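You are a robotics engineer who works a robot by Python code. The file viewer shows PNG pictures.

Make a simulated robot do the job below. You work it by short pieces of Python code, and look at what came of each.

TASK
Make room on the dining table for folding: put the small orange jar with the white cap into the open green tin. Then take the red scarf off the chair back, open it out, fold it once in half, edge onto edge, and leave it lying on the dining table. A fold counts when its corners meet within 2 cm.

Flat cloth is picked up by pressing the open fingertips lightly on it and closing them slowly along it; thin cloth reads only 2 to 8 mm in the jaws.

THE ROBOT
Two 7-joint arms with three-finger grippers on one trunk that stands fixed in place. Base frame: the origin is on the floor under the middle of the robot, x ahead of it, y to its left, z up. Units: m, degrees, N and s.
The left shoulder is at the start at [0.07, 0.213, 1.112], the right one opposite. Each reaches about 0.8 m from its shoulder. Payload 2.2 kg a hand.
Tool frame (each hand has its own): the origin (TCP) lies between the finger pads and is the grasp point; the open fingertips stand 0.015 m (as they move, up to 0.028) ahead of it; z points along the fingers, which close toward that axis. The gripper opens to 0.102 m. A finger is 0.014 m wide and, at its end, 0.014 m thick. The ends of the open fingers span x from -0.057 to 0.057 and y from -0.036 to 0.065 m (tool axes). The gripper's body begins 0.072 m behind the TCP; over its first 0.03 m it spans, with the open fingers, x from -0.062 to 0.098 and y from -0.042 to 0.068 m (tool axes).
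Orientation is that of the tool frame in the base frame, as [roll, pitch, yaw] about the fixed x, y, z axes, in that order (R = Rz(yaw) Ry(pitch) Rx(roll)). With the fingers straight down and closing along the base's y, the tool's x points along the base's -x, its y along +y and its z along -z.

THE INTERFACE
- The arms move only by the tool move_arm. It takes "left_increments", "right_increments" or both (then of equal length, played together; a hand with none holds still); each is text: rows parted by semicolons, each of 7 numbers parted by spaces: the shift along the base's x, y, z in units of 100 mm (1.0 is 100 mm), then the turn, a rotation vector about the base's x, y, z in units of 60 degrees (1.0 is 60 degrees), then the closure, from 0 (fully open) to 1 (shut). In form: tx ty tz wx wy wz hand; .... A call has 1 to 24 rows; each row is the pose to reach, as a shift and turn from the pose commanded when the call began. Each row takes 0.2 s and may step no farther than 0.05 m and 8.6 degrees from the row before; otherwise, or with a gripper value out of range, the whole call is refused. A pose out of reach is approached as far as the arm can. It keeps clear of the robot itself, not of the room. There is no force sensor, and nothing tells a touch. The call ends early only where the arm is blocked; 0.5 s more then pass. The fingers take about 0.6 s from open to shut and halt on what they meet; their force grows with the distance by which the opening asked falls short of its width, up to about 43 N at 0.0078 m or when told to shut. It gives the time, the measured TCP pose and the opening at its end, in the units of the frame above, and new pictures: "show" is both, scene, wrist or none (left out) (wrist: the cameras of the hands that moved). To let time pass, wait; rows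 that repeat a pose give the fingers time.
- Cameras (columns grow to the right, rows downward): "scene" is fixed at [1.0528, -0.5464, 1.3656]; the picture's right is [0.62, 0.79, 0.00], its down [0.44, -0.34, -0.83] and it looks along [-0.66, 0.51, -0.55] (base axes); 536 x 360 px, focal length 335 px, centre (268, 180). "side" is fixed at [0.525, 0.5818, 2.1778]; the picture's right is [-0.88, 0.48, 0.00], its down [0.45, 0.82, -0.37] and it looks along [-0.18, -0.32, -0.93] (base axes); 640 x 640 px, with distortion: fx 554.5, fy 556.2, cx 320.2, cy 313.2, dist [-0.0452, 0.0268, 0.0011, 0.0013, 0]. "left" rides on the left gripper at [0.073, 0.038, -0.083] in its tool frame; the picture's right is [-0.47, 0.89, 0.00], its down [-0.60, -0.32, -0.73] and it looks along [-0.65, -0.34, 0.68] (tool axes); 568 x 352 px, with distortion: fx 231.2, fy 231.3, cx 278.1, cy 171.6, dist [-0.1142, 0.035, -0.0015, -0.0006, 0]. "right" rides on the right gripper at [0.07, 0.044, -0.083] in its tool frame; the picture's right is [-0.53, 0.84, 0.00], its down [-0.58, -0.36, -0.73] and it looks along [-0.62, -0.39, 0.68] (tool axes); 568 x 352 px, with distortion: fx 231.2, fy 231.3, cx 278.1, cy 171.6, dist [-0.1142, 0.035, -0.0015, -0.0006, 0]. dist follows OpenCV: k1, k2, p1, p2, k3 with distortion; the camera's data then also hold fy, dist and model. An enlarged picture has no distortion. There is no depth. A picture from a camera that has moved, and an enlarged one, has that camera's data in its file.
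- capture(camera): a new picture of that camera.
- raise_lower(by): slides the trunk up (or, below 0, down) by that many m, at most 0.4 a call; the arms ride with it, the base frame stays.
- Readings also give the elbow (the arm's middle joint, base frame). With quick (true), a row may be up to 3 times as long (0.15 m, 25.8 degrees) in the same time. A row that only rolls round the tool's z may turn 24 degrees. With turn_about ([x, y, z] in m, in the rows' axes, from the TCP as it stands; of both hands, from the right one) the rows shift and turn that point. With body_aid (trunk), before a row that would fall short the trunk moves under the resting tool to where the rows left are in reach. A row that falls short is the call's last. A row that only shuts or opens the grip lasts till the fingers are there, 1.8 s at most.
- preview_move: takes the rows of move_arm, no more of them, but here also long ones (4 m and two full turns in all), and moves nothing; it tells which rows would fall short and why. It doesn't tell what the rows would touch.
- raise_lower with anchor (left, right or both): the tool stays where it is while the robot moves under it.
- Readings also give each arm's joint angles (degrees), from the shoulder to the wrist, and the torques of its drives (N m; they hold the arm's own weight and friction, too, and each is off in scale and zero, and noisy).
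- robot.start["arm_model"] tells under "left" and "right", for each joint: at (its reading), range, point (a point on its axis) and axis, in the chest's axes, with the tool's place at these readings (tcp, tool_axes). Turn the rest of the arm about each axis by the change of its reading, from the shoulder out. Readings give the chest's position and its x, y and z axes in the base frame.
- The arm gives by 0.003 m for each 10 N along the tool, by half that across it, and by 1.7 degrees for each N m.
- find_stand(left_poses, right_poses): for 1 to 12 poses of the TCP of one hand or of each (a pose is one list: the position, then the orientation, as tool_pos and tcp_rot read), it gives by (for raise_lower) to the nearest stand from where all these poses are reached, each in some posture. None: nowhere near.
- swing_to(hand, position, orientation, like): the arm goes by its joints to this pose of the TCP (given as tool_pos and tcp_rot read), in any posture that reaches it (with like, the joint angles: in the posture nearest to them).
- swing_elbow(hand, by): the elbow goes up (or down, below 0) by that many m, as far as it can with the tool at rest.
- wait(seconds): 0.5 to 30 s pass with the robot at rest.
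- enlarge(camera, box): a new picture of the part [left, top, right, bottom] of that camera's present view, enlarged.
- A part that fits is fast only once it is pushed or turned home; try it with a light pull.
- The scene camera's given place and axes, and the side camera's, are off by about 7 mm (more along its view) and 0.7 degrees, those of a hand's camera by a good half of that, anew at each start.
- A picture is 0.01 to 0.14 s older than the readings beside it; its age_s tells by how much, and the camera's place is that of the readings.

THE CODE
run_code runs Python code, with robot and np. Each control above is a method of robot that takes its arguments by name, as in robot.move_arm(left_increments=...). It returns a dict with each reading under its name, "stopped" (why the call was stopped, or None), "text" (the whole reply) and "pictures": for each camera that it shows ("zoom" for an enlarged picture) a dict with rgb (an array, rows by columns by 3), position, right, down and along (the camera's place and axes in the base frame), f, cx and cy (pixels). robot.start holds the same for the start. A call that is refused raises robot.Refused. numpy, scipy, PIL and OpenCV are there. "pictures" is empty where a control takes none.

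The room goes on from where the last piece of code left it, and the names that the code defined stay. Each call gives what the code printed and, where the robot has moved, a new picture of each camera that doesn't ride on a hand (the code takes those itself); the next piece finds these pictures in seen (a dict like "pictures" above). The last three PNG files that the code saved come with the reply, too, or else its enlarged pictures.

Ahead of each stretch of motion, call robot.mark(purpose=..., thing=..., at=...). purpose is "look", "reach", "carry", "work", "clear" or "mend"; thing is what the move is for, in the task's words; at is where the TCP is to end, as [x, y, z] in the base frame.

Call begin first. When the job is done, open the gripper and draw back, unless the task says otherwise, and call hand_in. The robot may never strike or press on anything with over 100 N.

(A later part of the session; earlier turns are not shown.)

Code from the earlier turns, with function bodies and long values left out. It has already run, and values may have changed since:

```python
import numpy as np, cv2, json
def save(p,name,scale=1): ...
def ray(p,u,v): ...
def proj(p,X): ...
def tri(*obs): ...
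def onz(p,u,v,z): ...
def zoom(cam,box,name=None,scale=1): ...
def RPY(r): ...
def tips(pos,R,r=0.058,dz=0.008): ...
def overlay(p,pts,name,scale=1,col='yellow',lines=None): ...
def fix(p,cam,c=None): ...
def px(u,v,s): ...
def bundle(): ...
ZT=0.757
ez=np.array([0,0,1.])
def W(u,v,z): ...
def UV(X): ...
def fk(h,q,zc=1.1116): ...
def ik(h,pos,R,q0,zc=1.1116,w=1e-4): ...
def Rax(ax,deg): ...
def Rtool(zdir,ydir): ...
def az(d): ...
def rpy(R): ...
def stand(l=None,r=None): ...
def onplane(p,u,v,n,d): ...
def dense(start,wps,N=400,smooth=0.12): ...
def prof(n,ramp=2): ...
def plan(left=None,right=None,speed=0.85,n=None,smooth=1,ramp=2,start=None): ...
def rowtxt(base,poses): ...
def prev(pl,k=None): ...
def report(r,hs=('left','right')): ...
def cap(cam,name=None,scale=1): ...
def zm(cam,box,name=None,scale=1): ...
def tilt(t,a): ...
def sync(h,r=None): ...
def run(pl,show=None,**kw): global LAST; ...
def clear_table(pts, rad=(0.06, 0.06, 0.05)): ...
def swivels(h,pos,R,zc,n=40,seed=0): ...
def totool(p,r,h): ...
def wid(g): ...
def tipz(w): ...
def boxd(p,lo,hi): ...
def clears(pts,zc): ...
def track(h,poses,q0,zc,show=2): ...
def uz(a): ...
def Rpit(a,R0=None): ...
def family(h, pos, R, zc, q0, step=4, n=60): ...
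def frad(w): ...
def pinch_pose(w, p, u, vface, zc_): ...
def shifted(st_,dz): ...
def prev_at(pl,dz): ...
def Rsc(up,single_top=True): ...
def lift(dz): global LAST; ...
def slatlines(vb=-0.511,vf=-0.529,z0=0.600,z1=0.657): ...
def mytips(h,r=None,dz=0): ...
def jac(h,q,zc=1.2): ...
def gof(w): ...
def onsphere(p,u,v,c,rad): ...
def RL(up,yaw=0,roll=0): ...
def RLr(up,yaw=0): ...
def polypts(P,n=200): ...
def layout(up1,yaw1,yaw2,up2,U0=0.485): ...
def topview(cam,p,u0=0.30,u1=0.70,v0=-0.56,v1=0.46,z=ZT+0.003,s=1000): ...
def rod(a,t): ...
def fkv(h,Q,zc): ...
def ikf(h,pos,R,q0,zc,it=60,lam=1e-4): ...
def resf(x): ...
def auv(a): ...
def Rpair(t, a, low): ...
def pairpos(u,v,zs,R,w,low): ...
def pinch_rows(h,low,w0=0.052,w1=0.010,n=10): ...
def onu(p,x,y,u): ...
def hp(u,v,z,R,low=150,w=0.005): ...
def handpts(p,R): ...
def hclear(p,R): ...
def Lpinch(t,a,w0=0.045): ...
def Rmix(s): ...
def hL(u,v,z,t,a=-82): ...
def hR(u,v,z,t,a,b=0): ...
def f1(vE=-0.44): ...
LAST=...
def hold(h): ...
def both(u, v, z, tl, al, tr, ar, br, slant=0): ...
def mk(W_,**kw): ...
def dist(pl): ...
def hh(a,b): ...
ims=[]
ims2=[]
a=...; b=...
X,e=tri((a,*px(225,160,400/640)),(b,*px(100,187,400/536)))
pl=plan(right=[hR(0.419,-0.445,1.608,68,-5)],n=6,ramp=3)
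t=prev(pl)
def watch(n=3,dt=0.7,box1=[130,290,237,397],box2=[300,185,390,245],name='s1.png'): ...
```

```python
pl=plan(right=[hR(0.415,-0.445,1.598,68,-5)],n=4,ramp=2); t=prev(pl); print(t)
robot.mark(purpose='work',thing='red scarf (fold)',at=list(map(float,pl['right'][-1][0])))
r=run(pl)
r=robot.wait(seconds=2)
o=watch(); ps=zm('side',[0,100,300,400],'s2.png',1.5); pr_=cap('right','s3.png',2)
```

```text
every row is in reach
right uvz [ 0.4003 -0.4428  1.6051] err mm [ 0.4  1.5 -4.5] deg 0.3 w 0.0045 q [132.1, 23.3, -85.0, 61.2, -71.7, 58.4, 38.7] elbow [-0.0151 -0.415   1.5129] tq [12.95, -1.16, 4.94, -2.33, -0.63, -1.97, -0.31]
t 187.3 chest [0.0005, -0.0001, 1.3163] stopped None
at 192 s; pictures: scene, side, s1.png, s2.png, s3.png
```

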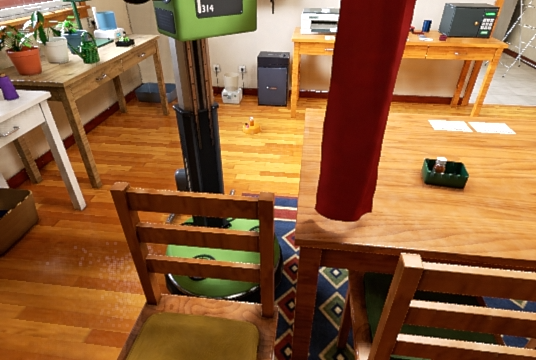

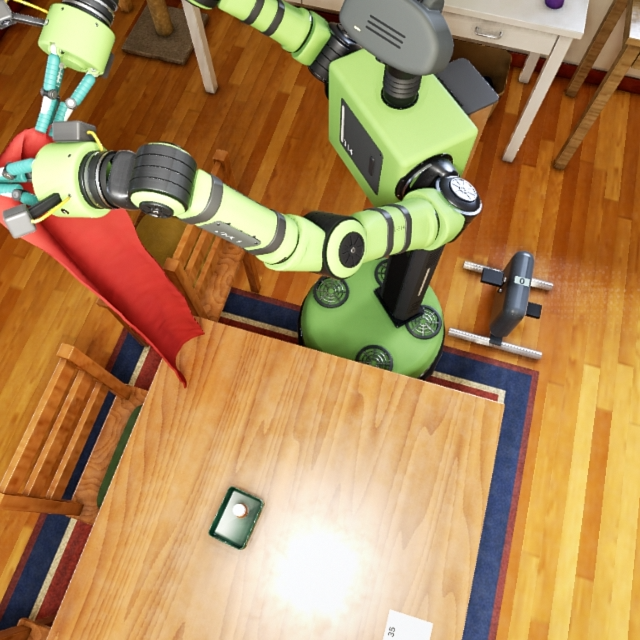

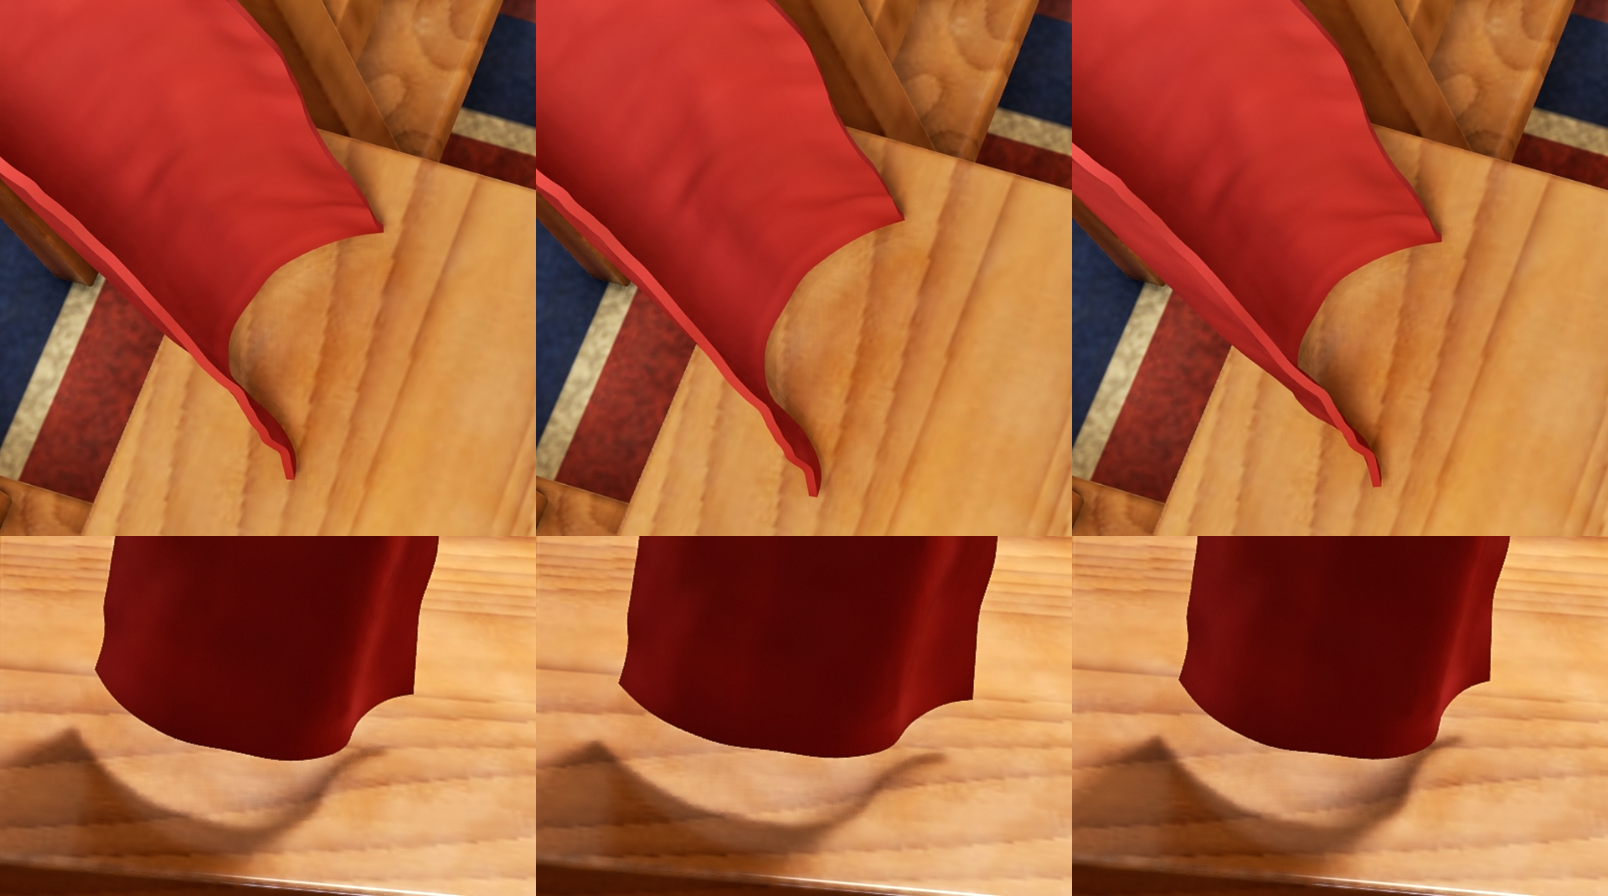

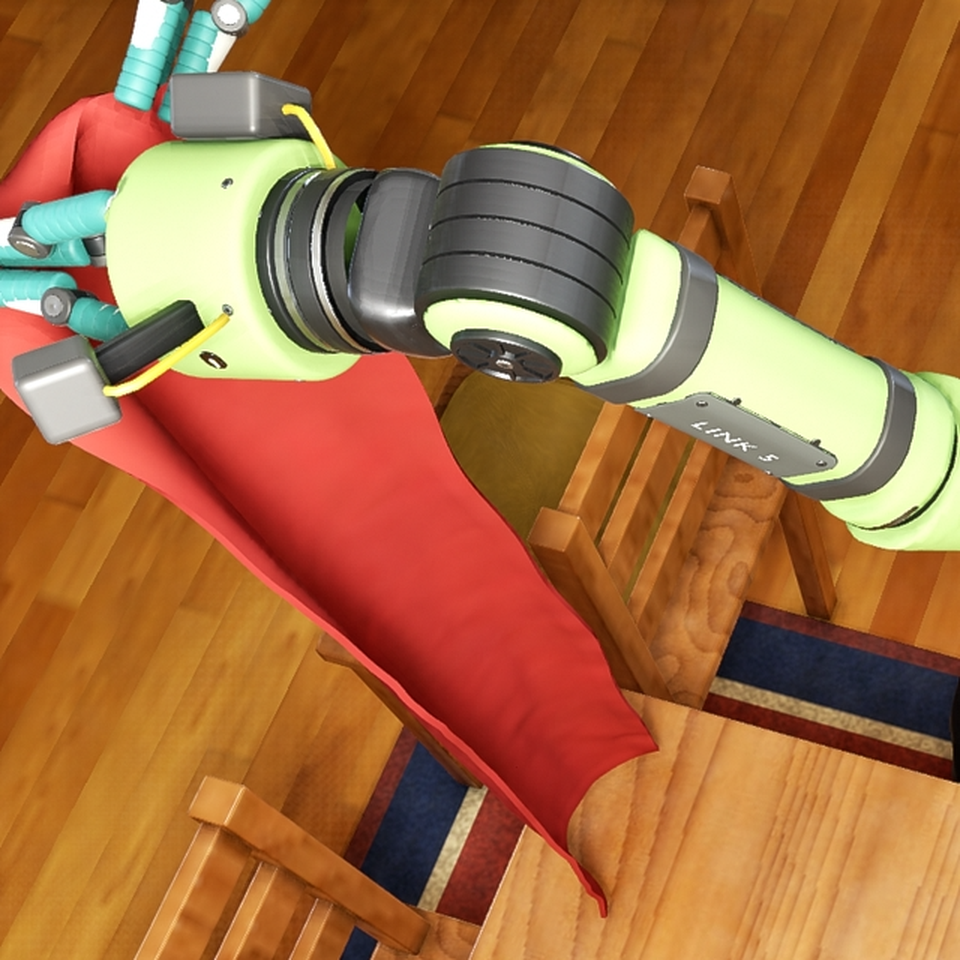

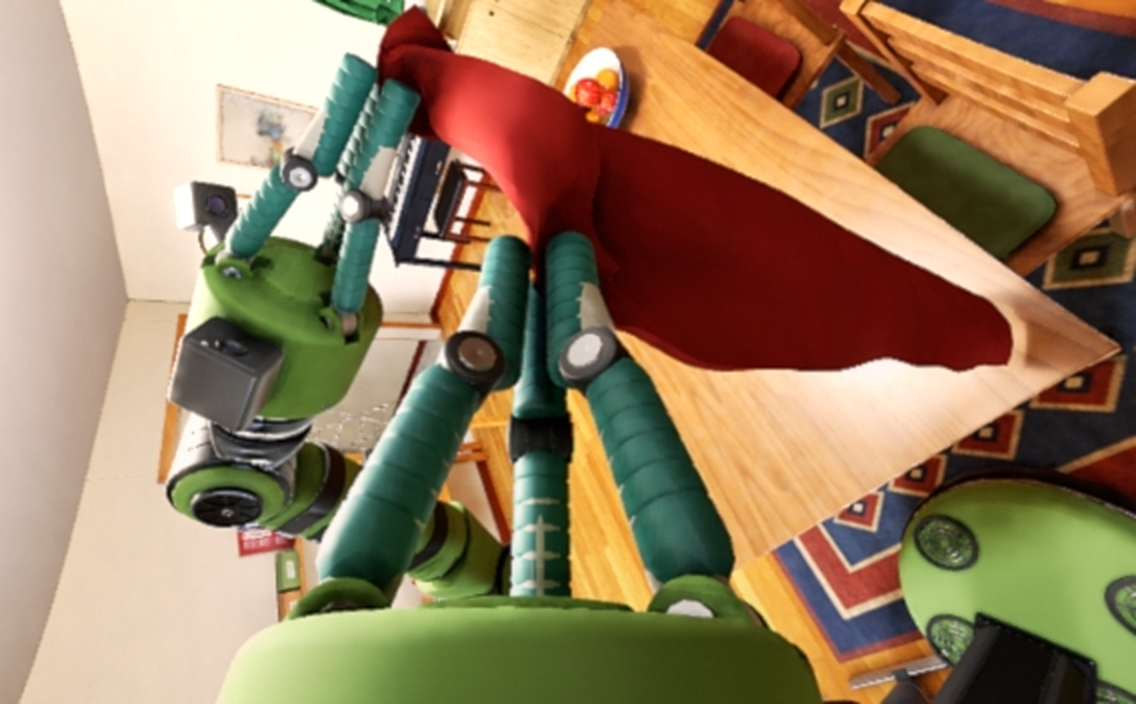

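```python
SEP=0.111; OFF=0.027
def both(u,v,z,tl,al,tr,ar,br,slant=0):
    s=np.radians(slant)
    return hL(u+SEP,v-OFF*np.sin(s),z+OFF*np.cos(s),tl,al),hR(u,v,z,tr,ar,br)
X,e=tri((o[0][0],*px(383,231,536/640)),(o[0][1],*px(96,670-536,1))); print('N',UV(X),e)
X,e=tri((o[0][0],*px(291,478,536/640)),(o[0][1],*px(413,693-536,1))); print('F',UV(X),e)
zc=LAST['chest position'][2]
z1=1.568
d1=[both(0.42,-0.43,z1,77,-83,68,-5,0),both(0.423,-0.375,z1-0.018,76,-83,67,-5,0,-1),both(0.425,-0.315,z1-0.042,74,-83,66,-4,0,-2),both(0.425,-0.235,z1-0.10,70,-83,62,0,5,-4)]
pl1=mk(d1,n=12,ramp=2); print(prev(pl1))
for (tl,al,tl2,al2) in ((50,-78,30,-62),(55,-80,45,-60),(40,-75,20,-70),(55,-80,40,-80)):
    d2=[both(0.425,-0.115,z1-0.235,tl,al,42,10,35,-5),both(0.425,-0.015,z1-0.37,tl2,al2,25,12,55,-4)]
    pl2=mk(d2,start={h:list(pl1[h][-1]) for h in pl1},n=12)
    dz=-0.09
    st={h:[pl2[h][-1][0]+ez*dz,pl2[h][-1][1],1] for h in pl2}
    d3=[both(0.425,-0.2,0.97,36,-76,22,5,28,25),both(0.425,-0.375,0.80,38,-80,20,-8,0,80)]
    pl3=mk(d3,start=st,n=14)
    full={h:pl1[h]+pl2[h]+[(p-ez*dz,R,g) for p,R,g in pl3[h]] for h in pl1}
    print((tl,al,tl2,al2),prev(full)[:400])
    q=track('left',pl1['left']+pl2['left'],LAST['left_joint angles'],zc,show=100); track('left',pl3['left'],q,zc+dz,show=6)
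    print(min(hh(a,b) for a,b in zip(full['left'],full['right'])))
```

```text
N [ 0.4044 -0.3959  0.7846] [0.0011, 0.0011]
F [ 0.5468 -0.3933  0.7846] [0.001, 0.001]
every row is in reach
(50, -78, 30, -62) every row is in reach
1 [ 0.525 -0.425  1.626] [114.  11. -40.  41.  73. -66. -98.] e 0.0 elb [ 0.416 -0.056  1.458] {'chair': 0.658, 'table': 0.53, 'chest': 0.078}
24 [ 0.533 -0.008  1.244] [ 59. 105. -39. 128. 103. -72. -78.] e 0.0 elb [0.382 0.339 1.365] {'chair': 0.682, 'table': 0.529, 'chest': 0.195}
1 [ 0.534 -0.02   1.146] [ 58. 102. -39. 129. 101. -71. -76.] e 0.0 elb [0.392 0.332 1.269] {'chair': 0.635, 'table': 0.438, 'chest': 0.196}
7 [ 0.534 -0.214  1.004] [ 51.  61. -52. 114.  66. -65. -75.] e 0.0 elb [0.478 0.184 1.137] {'chair': 0.483, 'table': 0.32, 'chest': 0.171}
13 [ 0.535 -0.384  0.834] [ 51.  24. -62.  63.  56. -44. -92.] e 0.0 elb [0.433 0.008 1.057] {'chair': 0.289, 'table': 0.195, 'chest': 0.097}
14 [ 0.535 -0.394  0.823] [ 51.  21. -63.  58.  57. -42. -95.] e 0.0 elb [ 0.426 -0.006  1.055] {'chair': 0.28, 'table': 0.184, 'chest': 0.09}
0.044
(55, -80, 45, -60) every row is in reach
1 [ 0.525 -0.425  1.626] [114.  11. -40.  41.  73. -66. -98.] e 0.0 elb [ 0.416 -0.056  1.458] {'chair': 0.658, 'table': 0.53, 'chest': 0.078}
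24 [ 0.531 -0.004  1.242] [ 61. 120. -52. 137. 102. -43. -81.] e 0.0 elb [0.317 0.37  1.396] {'chair': 0.682, 'table': 0.53, 'chest': 0.181}
1 [ 0.531 -0.016  1.145] [ 59. 117. -51. 137.  99. -43. -79.] e 0.0 elb [0.332 0.364 1.302] {'chair': 0.635, 'table': 0.444, 'chest': 0.185}
7 [ 0.534 -0.214  1.005] [ 55.  63. -56. 114.  67. -63. -74.] e 0.0 elb [0.48  0.186 1.147] {'chair': 0.484, 'table': 0.33, 'chest': 0.173}
13 [ 0.535 -0.384  0.834] [ 53.  24. -66.  63.  58. -43. -91.] e 0.0 elb [0.437 0.008 1.063] {'chair': 0.289, 'table': 0.195, 'chest': 0.099}
14 [ 0.535 -0.394  0.823] [ 53.  21. -66.  58.  59. -41. -94.] e 0.0 elb [ 0.43  -0.006  1.061] {'chair': 0.28, 'table': 0.184, 'chest': 0.092}
0.044
(40, -75, 20, -70) every row is in reach
1 [ 0.525 -0.425  1.626] [114.  11. -40.  41.  73. -66. -98.] e 0.0 elb [ 0.416 -0.056  1.458] {'chair': 0.658, 'table': 0.53, 'chest': 0.078}
24 [ 0.535 -0.011  1.245] [ 66.  91. -39. 120. 102. -93. -83.] e 0.0 elb [0.429 0.3   1.33 ] {'chair': 0.682, 'table': 0.512, 'chest': 0.197}
1 [ 0.535 -0.023  1.147] [ 65.  89. -40. 121. 100. -91. -82.] e 0.0 elb [0.433 0.295 1.237] {'chair': 0.635, 'table': 0.42, 'chest': 0.197}
7 [ 0.534 -0.215  1.003] [ 53.  62. -54. 114.  66. -64. -74.] e 0.0 elb [0.479 0.184 1.141] {'chair': 0.482, 'table': 0.324, 'chest': 0.172}
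13 [ 0.534 -0.384  0.834] [ 52.  24. -64.  63.  57. -44. -92.] e 0.0 elb [0.435 0.008 1.059] {'chair': 0.289, 'table': 0.195, 'chest': 0.098}
14 [ 0.535 -0.394  0.823] [ 52.  21. -64.  58.  58. -42. -95.] e 0.0 elb [ 0.428 -0.006  1.057] {'chair': 0.28, 'table': 0.184, 'chest': 0.091}
0.044
(55, -80, 40, -80) every row is in reach
1 [ 0.525 -0.425  1.626] [114.  11. -40.  41.  73. -66. -98.] e 0.0 elb [ 0.416 -0.056  1.458] {'chair': 0.658, 'table': 0.53, 'chest': 0.078}
24 [ 0.534 -0.004  1.243] [  61.  113.  -51.  124.  121.  -57. -114.] e 0.0 elb [0.35  0.358 1.378] {'chair': 0.682, 'table': 0.53, 'chest': 0.189}
1 [ 0.534 -0.017  1.146] [  59.  111.  -49.  124.  118.  -55. -110.] e 0.0 elb [0.36  0.352 1.286] {'chair': 0.635, 'table': 0.444, 'chest': 0.191}
7 [ 0.534 -0.214  1.005] [ 54.  63. -56. 114.  67. -63. -74.] e 0.0 elb [0.48  0.186 1.147] {'chair': 0.484, 'table': 0.33, 'chest': 0.173}
13 [ 0.534 -0.384  0.834] [ 53.  24. -66.  63.  57. -43. -91.] e 0.0 elb [0.437 0.008 1.062] {'chair': 0.289, 'table': 0.195, 'chest': 0.099}
14 [ 0.535 -0.394  0.823] [ 53.  21. -66.  58.  59. -41. -94.] e 0.0 elb [ 0.43  -0.006  1.06 ] {'chair': 0.28, 'table': 0.184, 'chest': 0.092}
0.044
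at 192 s; pictures: scene, side
```

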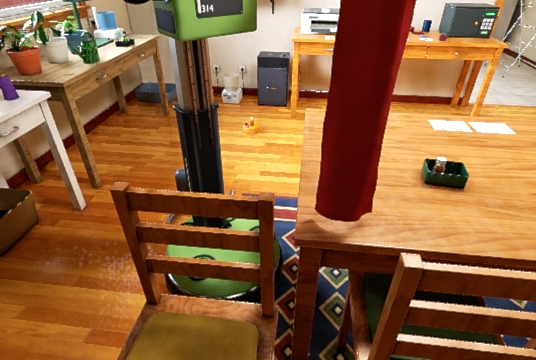

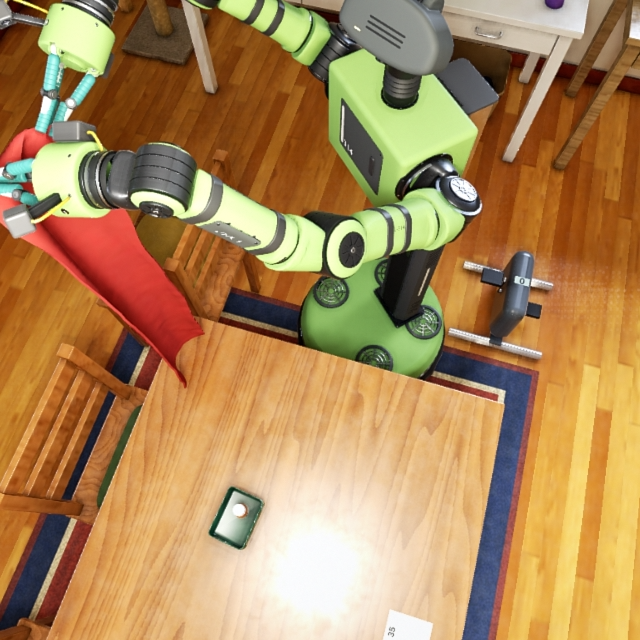

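```python
for vv,(tr,ar,br) in ((0.03,(25,12,55)),(0.05,(25,12,60)),(0.07,(28,15,62)),(0.09,(30,18,65))):
    d2=[both(0.425,-0.10,z1-0.235,48,-76,42,10,35,-5),both(0.425,vv,z1-0.37,25,-62,tr,ar,br,-4)]
    pl2=mk(d2,start={h:list(pl1[h][-1]) for h in pl1},n=12)
    full={h:pl1[h]+pl2[h] for h in pl1}
    print(vv,prev(full)[:400])
    track('left',full['left'],LAST['left_joint angles'],zc,show=100);track('right',full['right'],LAST['right_joint angles'],zc,show=100)
```

```text
0.03 every row is in reach
1 [ 0.525 -0.425  1.626] [114.  11. -40.  41.  73. -66. -98.] e 0.0 elb [ 0.416 -0.056  1.458] {'chair': 0.658, 'table': 0.53, 'chest': 0.078}
24 [0.534 0.035 1.244] [ 63. 109. -43. 126. 108. -77. -85.] e 0.0 elb [0.36  0.353 1.372] {'chair': 0.682, 'table': 0.53, 'chest': 0.192}
1 [ 0.4   -0.441  1.602] [132.  24. -85.  63. -72.  58.  40.] e 0.0 elb [-0.018 -0.418  1.51 ] {'chair': 0.463, 'table': 0.67, 'chest': 0.093}
24 [0.421 0.014 1.208] [ 91.  -6. -93.  95. -74.  24.  76.] e 0.0 elb [ 0.152 -0.368  1.32 ] {'chair': 0.38, 'table': 0.497, 'chest': 0.052}
0.05 every row is in reach
1 [ 0.525 -0.425  1.626] [114.  11. -40.  41.  73. -66. -98.] e 0.0 elb [ 0.416 -0.056  1.458] {'chair': 0.658, 'table': 0.53, 'chest': 0.078}
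24 [0.534 0.055 1.244] [ 65. 113. -47. 125. 110. -76. -90.] e 0.0 elb [0.342 0.363 1.376] {'chair': 0.682, 'table': 0.53, 'chest': 0.188}
1 [ 0.4   -0.441  1.602] [132.  24. -85.  63. -72.  58.  40.] e 0.0 elb [-0.018 -0.418  1.51 ] {'chair': 0.463, 'table': 0.67, 'chest': 0.093}
24 [0.421 0.033 1.207] [ 87.  -7. -93.  94. -75.  21.  77.] e 0.0 elb [ 0.156 -0.361  1.301] {'chair': 0.364, 'table': 0.481, 'chest': 0.049}
0.07 every row is in reach
1 [ 0.525 -0.425  1.626] [114.  11. -40.  41.  73. -66. -98.] e 0.0 elb [ 0.416 -0.056  1.458] {'chair': 0.658, 'table': 0.53, 'chest': 0.078}
24 [0.534 0.075 1.244] [ 68. 117. -50. 125. 112. -75. -94.] e 0.0 elb [0.324 0.371 1.378] {'chair': 0.682, 'table': 0.53, 'chest': 0.185}
1 [ 0.4   -0.441  1.602] [132.  24. -85.  63. -72.  58.  40.] e 0.0 elb [-0.018 -0.418  1.51 ] {'chair': 0.463, 'table': 0.67, 'chest': 0.093}
24 [0.42  0.052 1.206] [ 89. -10. -98.  95. -85.  10.  87.] e 0.0 elb [ 0.162 -0.352  1.309] {'chair': 0.375, 'table': 0.465, 'chest': 0.045}
0.09 every row is in reach
1 [ 0.525 -0.425  1.626] [114.  11. -40.  41.  73. -66. -98.] e 0.0 elb [ 0.416 -0.056  1.458] {'chair': 0.658, 'table': 0.53, 'chest': 0.078}
24 [0.534 0.095 1.244] [ 70. 120. -52. 124. 113. -76. -99.] e 0.0 elb [0.308 0.378 1.379] {'chair': 0.682, 'table': 0.53, 'chest': 0.181}
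1 [ 0.4   -0.441  1.602] [132.  24. -85.  63. -72.  58.  40.] e 0.0 elb [-0.018 -0.418  1.51 ] {'chair': 0.463, 'table': 0.67, 'chest': 0.093}
24 [0.42  0.072 1.204] [  85.  -11.  -98.   95. -110.    7.  107.] e 0.0 elb [ 0.165 -0.342  1.286] {'chair': 0.357, 'table': 0.447, 'chest': 0.041}
at 192 s; pictures: scene, side
```

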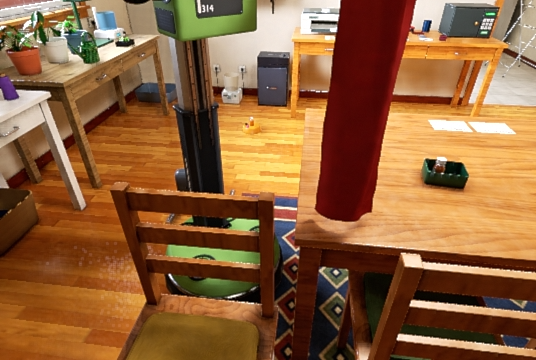

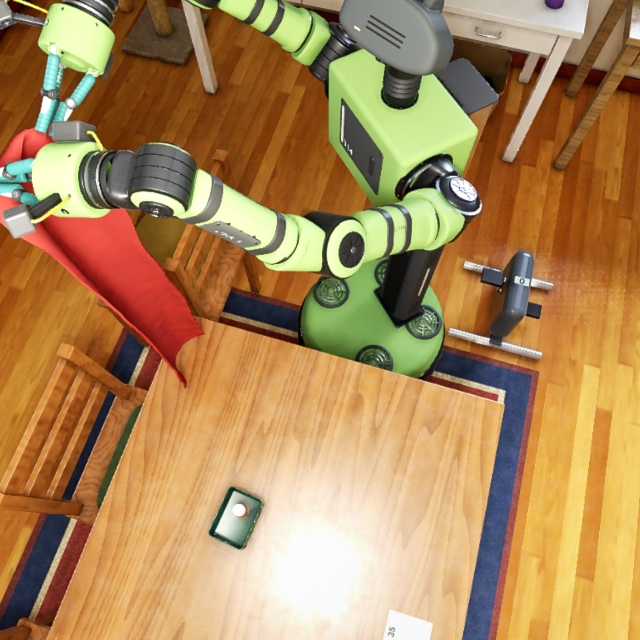

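```python
z1=1.573
d1=[both(0.42,-0.425,z1,77,-83,68,-5,0),both(0.423,-0.36,z1-0.011,76,-83,67,-5,0,-1),both(0.425,-0.295,z1-0.033,74,-83,66,-4,0,-2),both(0.425,-0.21,z1-0.09,68,-82,62,0,5,-4)]
pl1=mk(d1,n=13,ramp=2); t=prev(pl1); print(t)
if 'every row' in t:
    robot.mark(purpose='work',thing='red scarf (fold)',at=list(map(float,pl1['left'][-1][0])))
    r=run(pl1)
    ps=zm('side',[140,280,320,460],'s1.png',1.5); pc=zm('scene',[285,140,415,250],'s2.png',2)
```

```text
every row is in reach
left uvz [ 0.5323 -0.1928  1.5234] err mm [-0.6 -1.4  1.9] deg 0.3 w 0.0044 q [92.8, 52.8, -29.1, 96.8, 90.1, -84.8, -81.8] elbow [0.4986 0.13   1.351 ] tq [12.38, -0.69, 4.67, -1.5, -0.19, 1.55, -0.03]
right uvz [ 0.4125 -0.2102  1.4926] err mm [ 0.9  2.3 -3.6] deg 0.4 w 0.0045 q [140.6, 16.1, -92.9, 97.4, -83.5, 46.5, 86.6] elbow [-0.0038 -0.3731  1.5495] tq [8.22, 1.18, 5.5, -5.81, -1.21, -1.33, -0.38]
t 195.5 chest [0.0008, -0.0006, 1.3183] stopped None
at 196 s; pictures: scene, side, s1.png, s2.png
```

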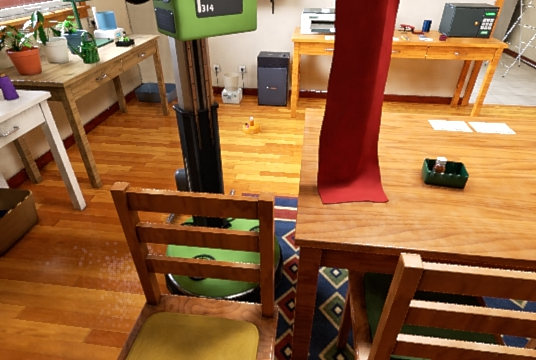

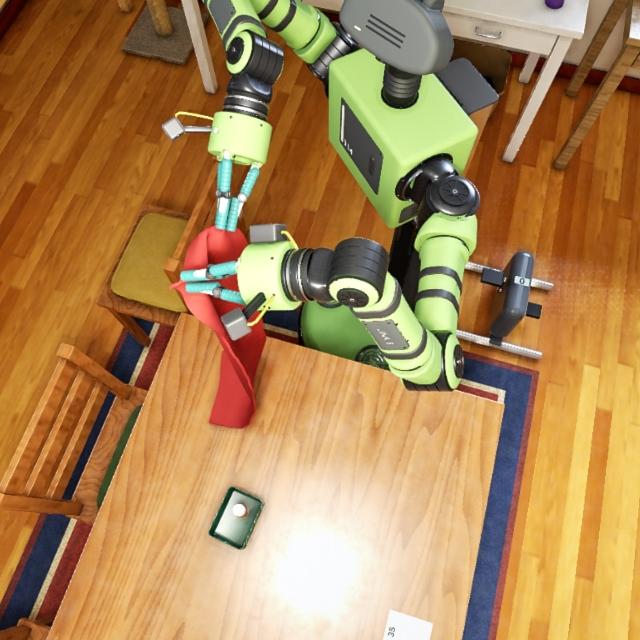

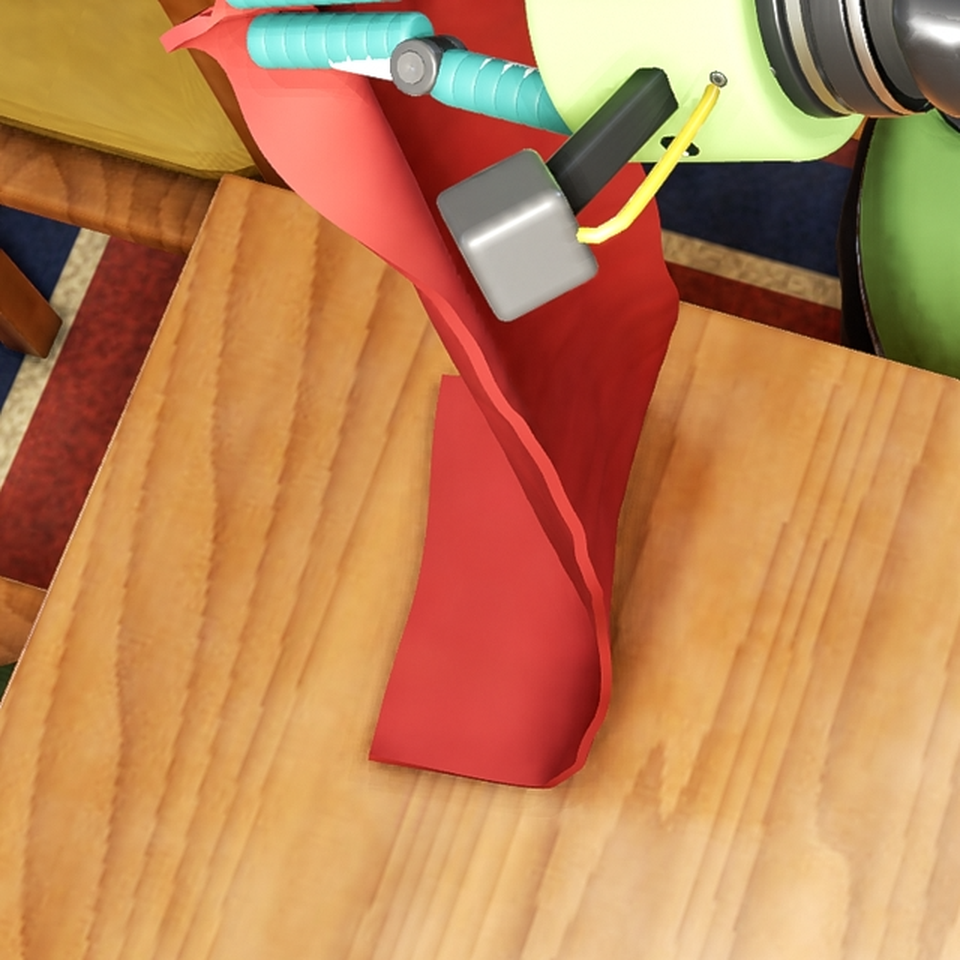

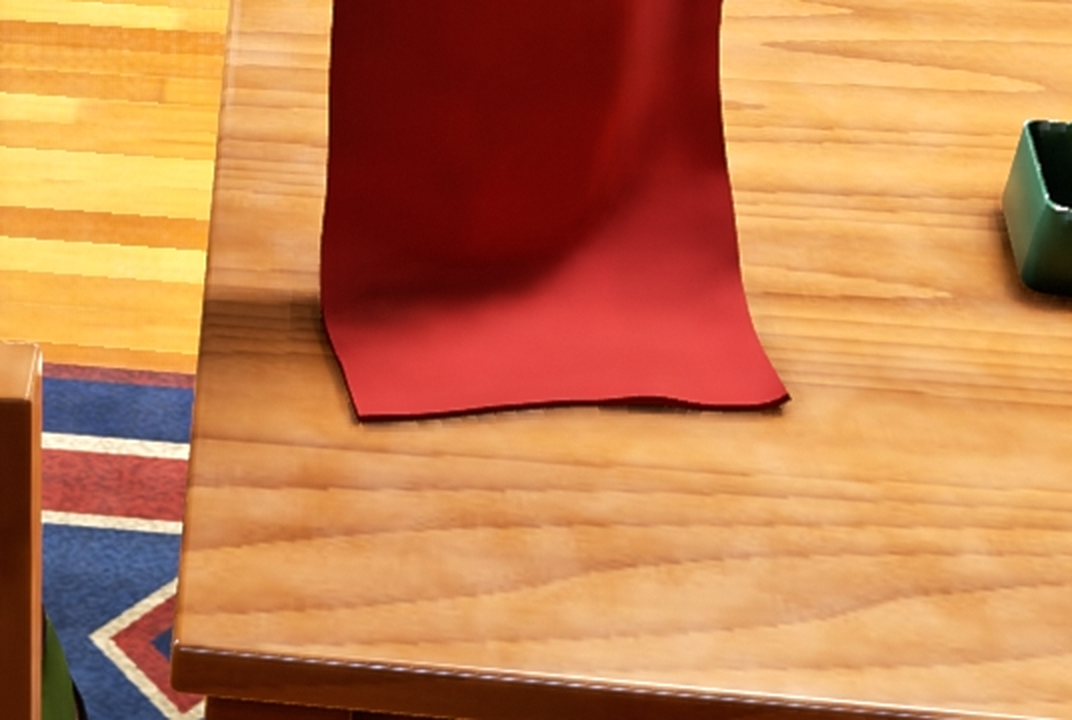

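```python
for nm,a_,b_ in (('N',(442,376),(358,415)),('F',(370,759),(790,397))):
    X,e=tri((ps,*px(*a_,1.5)),(pc,*px(*b_,2))); print(nm,UV(X),e,UV(onz(ps,*px(*a_,1.5),ZT+.006)))
print('far edge',UV(onz(ps,*px(540,786,1.5),ZT+.008)),'near edge',UV(onz(pc,*px(325,320,2),ZT+.008)))
print(hold('left'),hold('right'))
```

```text
N [ 0.4247 -0.3469  0.7629] [0.001, 0.001] [ 0.4257 -0.3471  0.763 ]
F [ 0.6165 -0.3121  0.7657] [0.0003, 0.0003] [ 0.6166 -0.3128  0.763 ]
far edge [ 0.6056 -0.2298  0.765 ] near edge [ 0.4086 -0.2776  0.765 ]
[ 0.536  -0.2081  1.5099] [ 0.425 -0.21   1.483]
at 196 s; pictures: none, as the robot has not moved
```

```python
def both(u,v,z,tl,al,tr,ar,br,slant=0,yaw=0,off=0.024,sep=None):
    s=np.radians(slant); y=np.radians(yaw); sep=sep or SEP
    a=-off*np.sin(s)
    return hL(u+sep*np.cos(y)-a*np.sin(y),v+sep*np.sin(y)+a*np.cos(y),z+off*np.cos(s),tl,al),hR(u,v,z,tr,ar,br)
zc=LAST['chest position'][2]
d2=[both(0.423,-0.075,z1-0.225,48,-74,42,12,35,-4,3),both(0.42,0.055,z1-0.36,28,-62,28,16,60,-3,5),both(0.42,0.075,z1-0.425,25,-60,28,18,63,0,5)]
pl2=mk(d2,n=17); 
d3=[both(0.435,-0.06,1.01,32,-68,26,12,40,20,7,0.028),both(0.455,-0.22,0.865,36,-72,28,8,12,55,9,0.033,0.106),both(0.462,-0.29,0.80,38,-72,30,5,0,80,10,0.037,0.104)]
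pl3=mk(d3,start={h:list(pl2[h][-1]) for h in pl2},n=16)
full={h:pl2[h]+pl3[h] for h in pl2}
print(prev(pl2)); print(prev(full)); print(dist(full)); print([hh(a,b) for a,b in zip(full['left'],full['right'])])
track('left',full['left'],LAST['left_joint angles'],zc,show=4);track('right',full['right'],LAST['right_joint angles'],zc,show=4)
```

```text
every row is in reach
every row is in reach
[0.114, 0.113, 0.113, 0.113, 0.113, 0.113, 0.113, 0.113, 0.113, 0.113, 0.113, 0.113, 0.113, 0.113, 0.113, 0.113, 0.114, 0.114, 0.114, 0.114, 0.114, 0.114, 0.114, 0.114, 0.113, 0.113, 0.112, 0.112, 0.112, 0.111, 0.111, 0.11, 0.11]
[0.13, 0.13, 0.131, 0.13, 0.13, 0.13, 0.129, 0.128, 0.127, 0.126, 0.125, 0.125, 0.124, 0.124, 0.124, 0.125, 0.125, 0.123, 0.119, 0.112, 0.106, 0.099, 0.092, 0.086, 0.081, 0.075, 0.071, 0.066, 0.063, 0.06, 0.058, 0.056, 0.055]
1 [ 0.534 -0.185  1.515] [ 92.  54. -29.  98.  91. -86. -81.] e 0.0 elb [0.499 0.138 1.35 ] {'chair': 0.683, 'table': 0.521, 'chest': 0.164}
5 [ 0.532 -0.108  1.439] [ 82.  71. -25. 110. 100. -89. -80.] e 0.0 elb [0.478 0.221 1.329] {'chair': 0.683, 'table': 0.512, 'chest': 0.186}
9 [ 0.53  -0.023  1.358] [ 72.  98. -31. 119. 113. -81. -86.] e 0.0 elb [0.401 0.327 1.349] {'chair': 0.683, 'table': 0.524, 'chest': 0.197}
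13 [0.528 0.06  1.275] [ 73. 116. -48. 125. 114. -76. -93.] e 0.0 elb [0.326 0.373 1.37 ] {'chair': 0.683, 'table': 0.532, 'chest': 0.186}
17 [0.529 0.088 1.192] [ 70. 121. -64. 130. 106. -65. -95.] e 0.0 elb [0.304 0.38  1.377] {'chair': 0.683, 'table': 0.532, 'chest': 0.18}
21 [0.538 0.007 1.11 ] [ 64. 107. -74. 131.  87. -50. -83.] e 0.0 elb [0.373 0.348 1.352] {'chair': 0.683, 'table': 0.49, 'chest': 0.195}
25 [ 0.55  -0.105  1.007] [ 57.  81. -81. 118.  61. -40. -68.] e 0.0 elb [0.454 0.262 1.28 ] {'chair': 0.566, 'table': 0.378, 'chest': 0.193}
29 [ 0.561 -0.219  0.906] [ 53.  54. -84.  90.  52. -32. -67.] e 0.0 elb [0.475 0.148 1.199] {'chair': 0.441, 'table': 0.272, 'chest': 0.157}
33 [ 0.568 -0.3    0.824] [ 51.  31. -87.  56.  64. -20. -81.] e 0.0 elb [0.444 0.042 1.148] {'chair': 0.357, 'table': 0.186, 'chest': 0.11}
1 [ 0.41  -0.205  1.49 ] [140.  16. -92.  98. -83.  46.  87.] e 0.0 elb [-0.005 -0.375  1.547] {'chair': 0.464, 'table': 0.672, 'chest': 0.071}
5 [ 0.413 -0.139  1.419] [130.  13. -90. 102. -77.  38.  90.] e 0.0 elb [ 0.033 -0.39   1.513] {'chair': 0.464, 'table': 0.672, 'chest': 0.067}
9 [ 0.414 -0.059  1.333] [117.   6. -92. 104. -78.  25.  93.] e 0.0 elb [ 0.09  -0.392  1.455] {'chair': 0.464, 'table': 0.636, 'chest': 0.062}
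13 [0.415 0.026 1.243] [101.  -6. -98. 100. -83.  10.  92.] e 0.0 elb [ 0.148 -0.365  1.369] {'chair': 0.428, 'table': 0.515, 'chest': 0.05}
17 [0.415 0.057 1.155] [  79.   -9. -101.   93.  -83.    8.   73.] e 0.0 elb [ 0.157 -0.348  1.257] {'chair': 0.328, 'table': 0.408, 'chest': 0.042}
21 [ 0.424 -0.015  1.081] [  77.   -4. -103.   90.  -80.   19.   63.] e 0.0 elb [ 0.139 -0.372  1.247] {'chair': 0.31, 'table': 0.378, 'chest': 0.053}
25 [ 0.436 -0.115  0.985] [  78.   -2. -111.   81.  -84.   25.   56.] e 0.0 elb [ 0.131 -0.381  1.244] {'chair': 0.294, 'table': 0.33, 'chest': 0.057}
29 [ 0.449 -0.216  0.892] [  74.   -4. -121.   65.  -93.   25.   55.] e 0.0 elb [ 0.134 -0.367  1.224] {'chair': 0.236, 'table': 0.265, 'chest': 0.05}
33 [ 0.456 -0.29   0.819] [  65.  -10. -128.   45. -100.   21.   54.] e 0.0 elb [ 0.135 -0.331  1.18 ] {'chair': 0.181, 'table': 0.197, 'chest': 0.031}
at 196 s; pictures: scene, side
```

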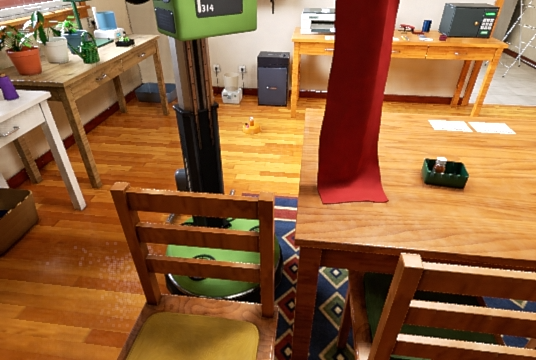

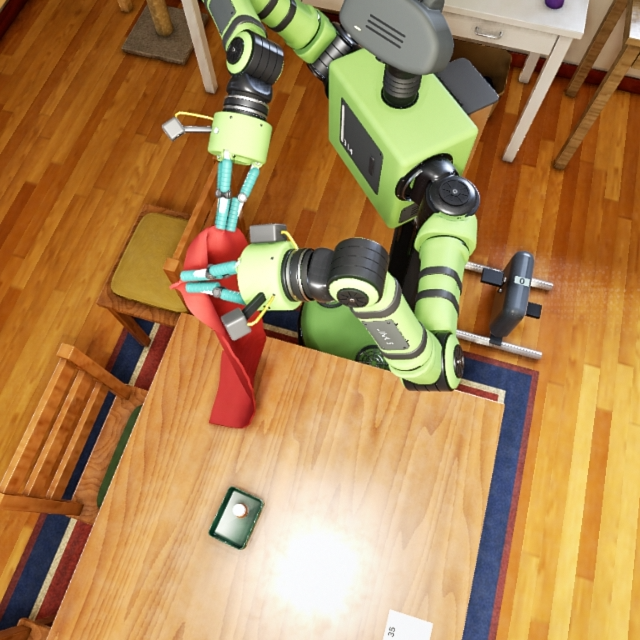

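```python
robot.mark(purpose='work',thing='red scarf (fold)',at=list(map(float,pl2['left'][-1][0])))
r=run(pl2)
ps=zm('side',[170,270,430,530],'s1.png',1.5); pc=zm('scene',[280,80,410,230],'s2.png',2)
```

```text
left uvz [0.5282 0.0906 1.1924] err mm [-2.1  1.5  0.9] deg 0.1 w 0.0044 q [68.4, 122.2, -62.2, 129.9, 106.6, -64.9, -95.2] elbow [0.3003 0.3747 1.3796] tq [1.25, 4.64, 7.03, -2.45, -0.09, 0.91, 0.18]
right uvz [0.4183 0.0588 1.1521] err mm [ 0.9  3.2 -3.3] deg 0.3 w 0.0045 q [77.2, -9.6, -99.0, 92.1, -81.1, 10.3, 68.9] elbow [ 0.153  -0.3461  1.2468] tq [9.81, -3.91, 7.63, 1.2, -0.32, -1.78, -0.28]
t 200.1 chest [-0.0, -0.0001, 1.3157] stopped None
at 201 s; pictures: scene, side, s1.png, s2.png
```

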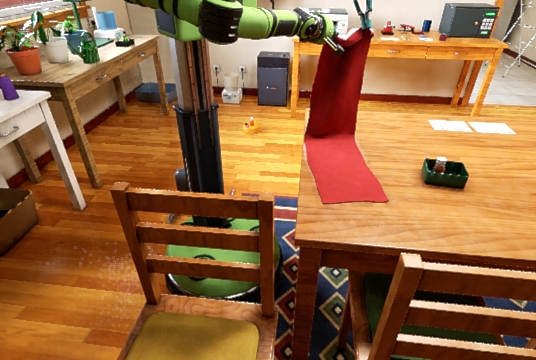

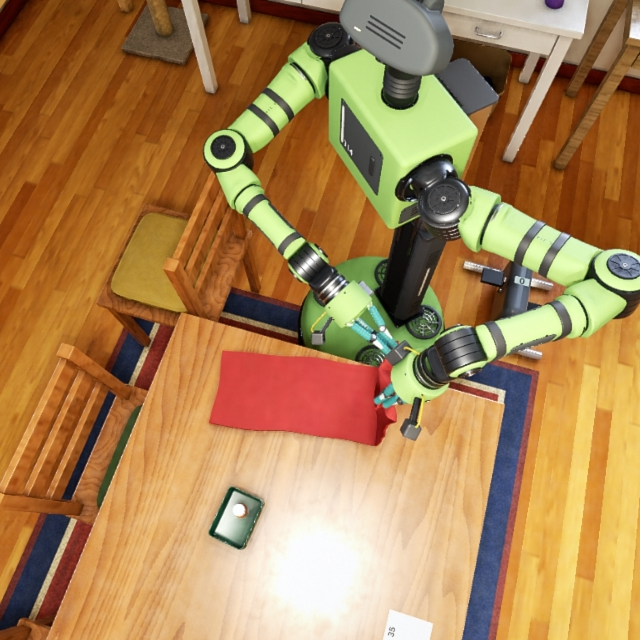

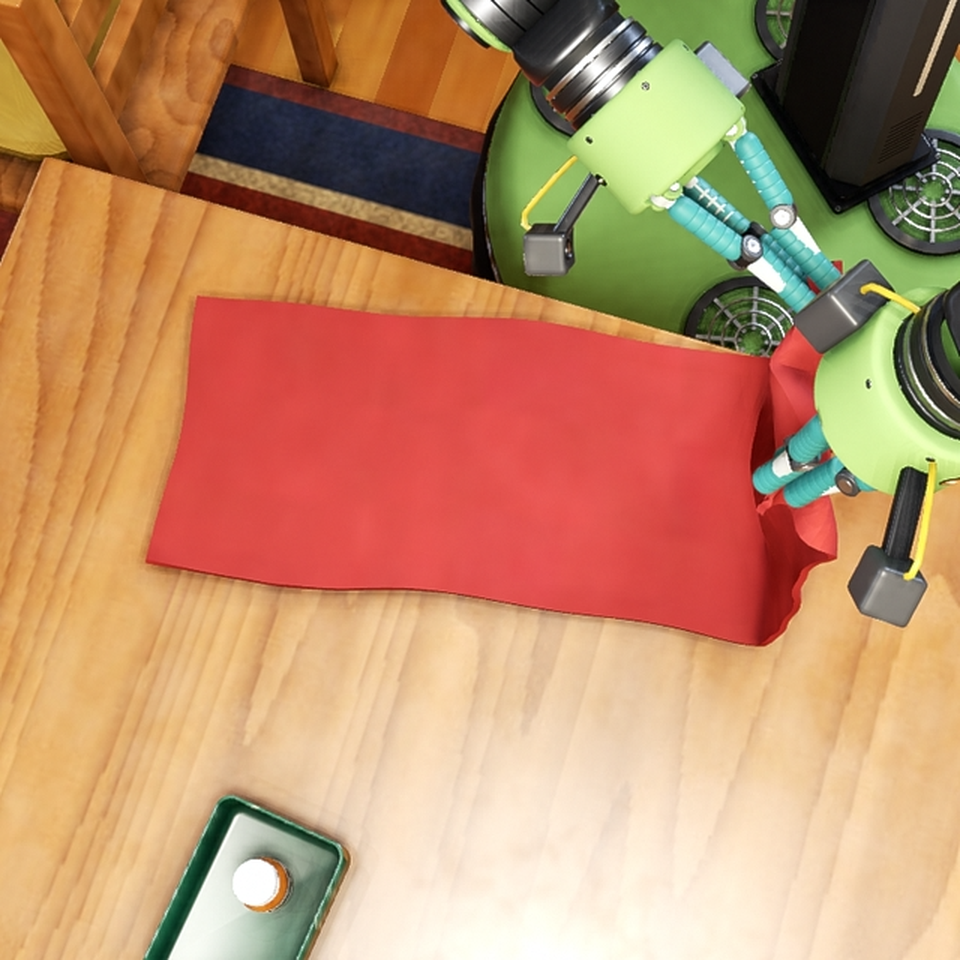

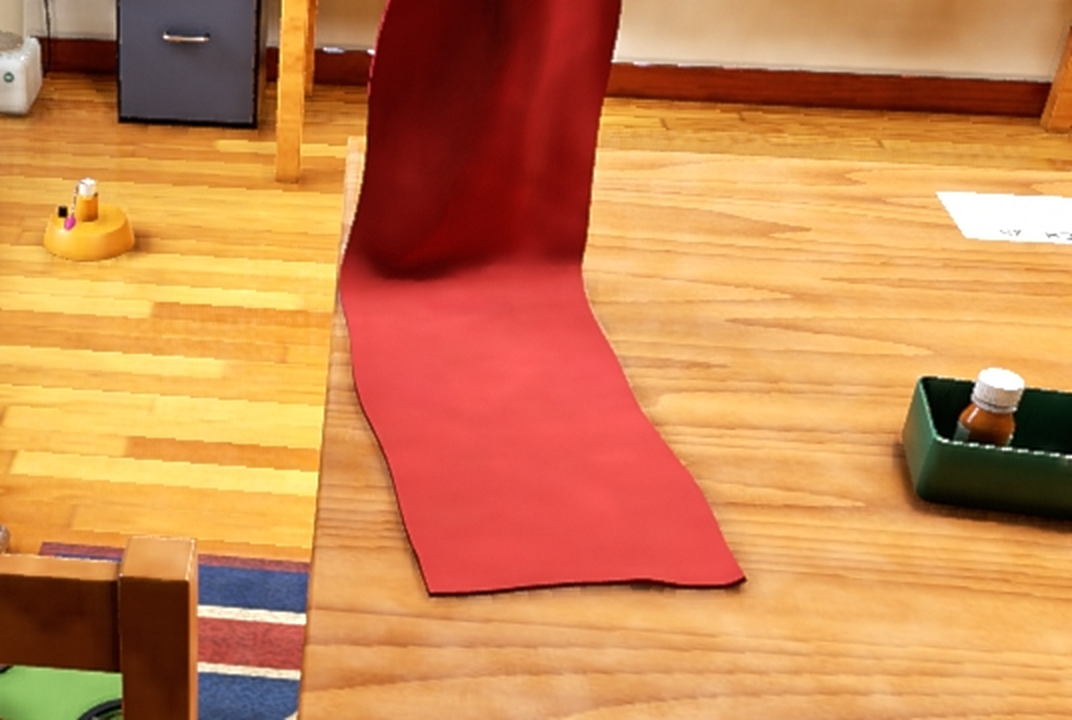

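```python
near=[(197,296),(330,308),(450,318),(530,320),(640,340),(730,352),(768,358)]
far=[(146,562),(280,587),(420,591),(560,611),(680,629),(745,644),(765,645)]
for L in (near,far):
    P=np.array([UV(onz(ps,*px(*p,1.5),ZT+.006)) for p in L]); print(P[:,:2].round(3).tolist(),np.linalg.norm(np.diff(P,axis=0),axis=1).sum())
print('table edge',[UV(onz(ps,*px(*p,1.5),ZT+.002)).round(3) for p in ((300,230),(600,312),(700,341))])
print([UV(x).round(4) for x in mytips('left')],[UV(x).round(4) for x in mytips('right')])
a3=zm('scene',[300,10,390,70],'s1.png',2); pl_=cap('left','s2.png',2); pr_=cap('right','s3.png',2)
```

```text
[[0.425, -0.347], [0.406, -0.251], [0.388, -0.165], [0.373, -0.109], [0.365, -0.029], [0.355, 0.036], [0.352, 0.063]] 0.4169359676890116
[[0.616, -0.313], [0.606, -0.218], [0.581, -0.125], [0.566, -0.029], [0.555, 0.054], [0.552, 0.099], [0.548, 0.112]] 0.43140605140076294
table edge [array([ 0.354, -0.293,  0.759]), array([ 0.352, -0.062,  0.759]), array([0.352, 0.013, 0.759])]
[array([0.5379, 0.0738, 1.1725]), array([0.5248, 0.0806, 1.1667]), array([0.5386, 0.0886, 1.1667])] [array([0.4285, 0.079 , 1.1361]), array([0.4235, 0.0859, 1.1496]), array([0.4376, 0.0785, 1.1492])]
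at 201 s; pictures: s1.png, s2.png, s3.png
```

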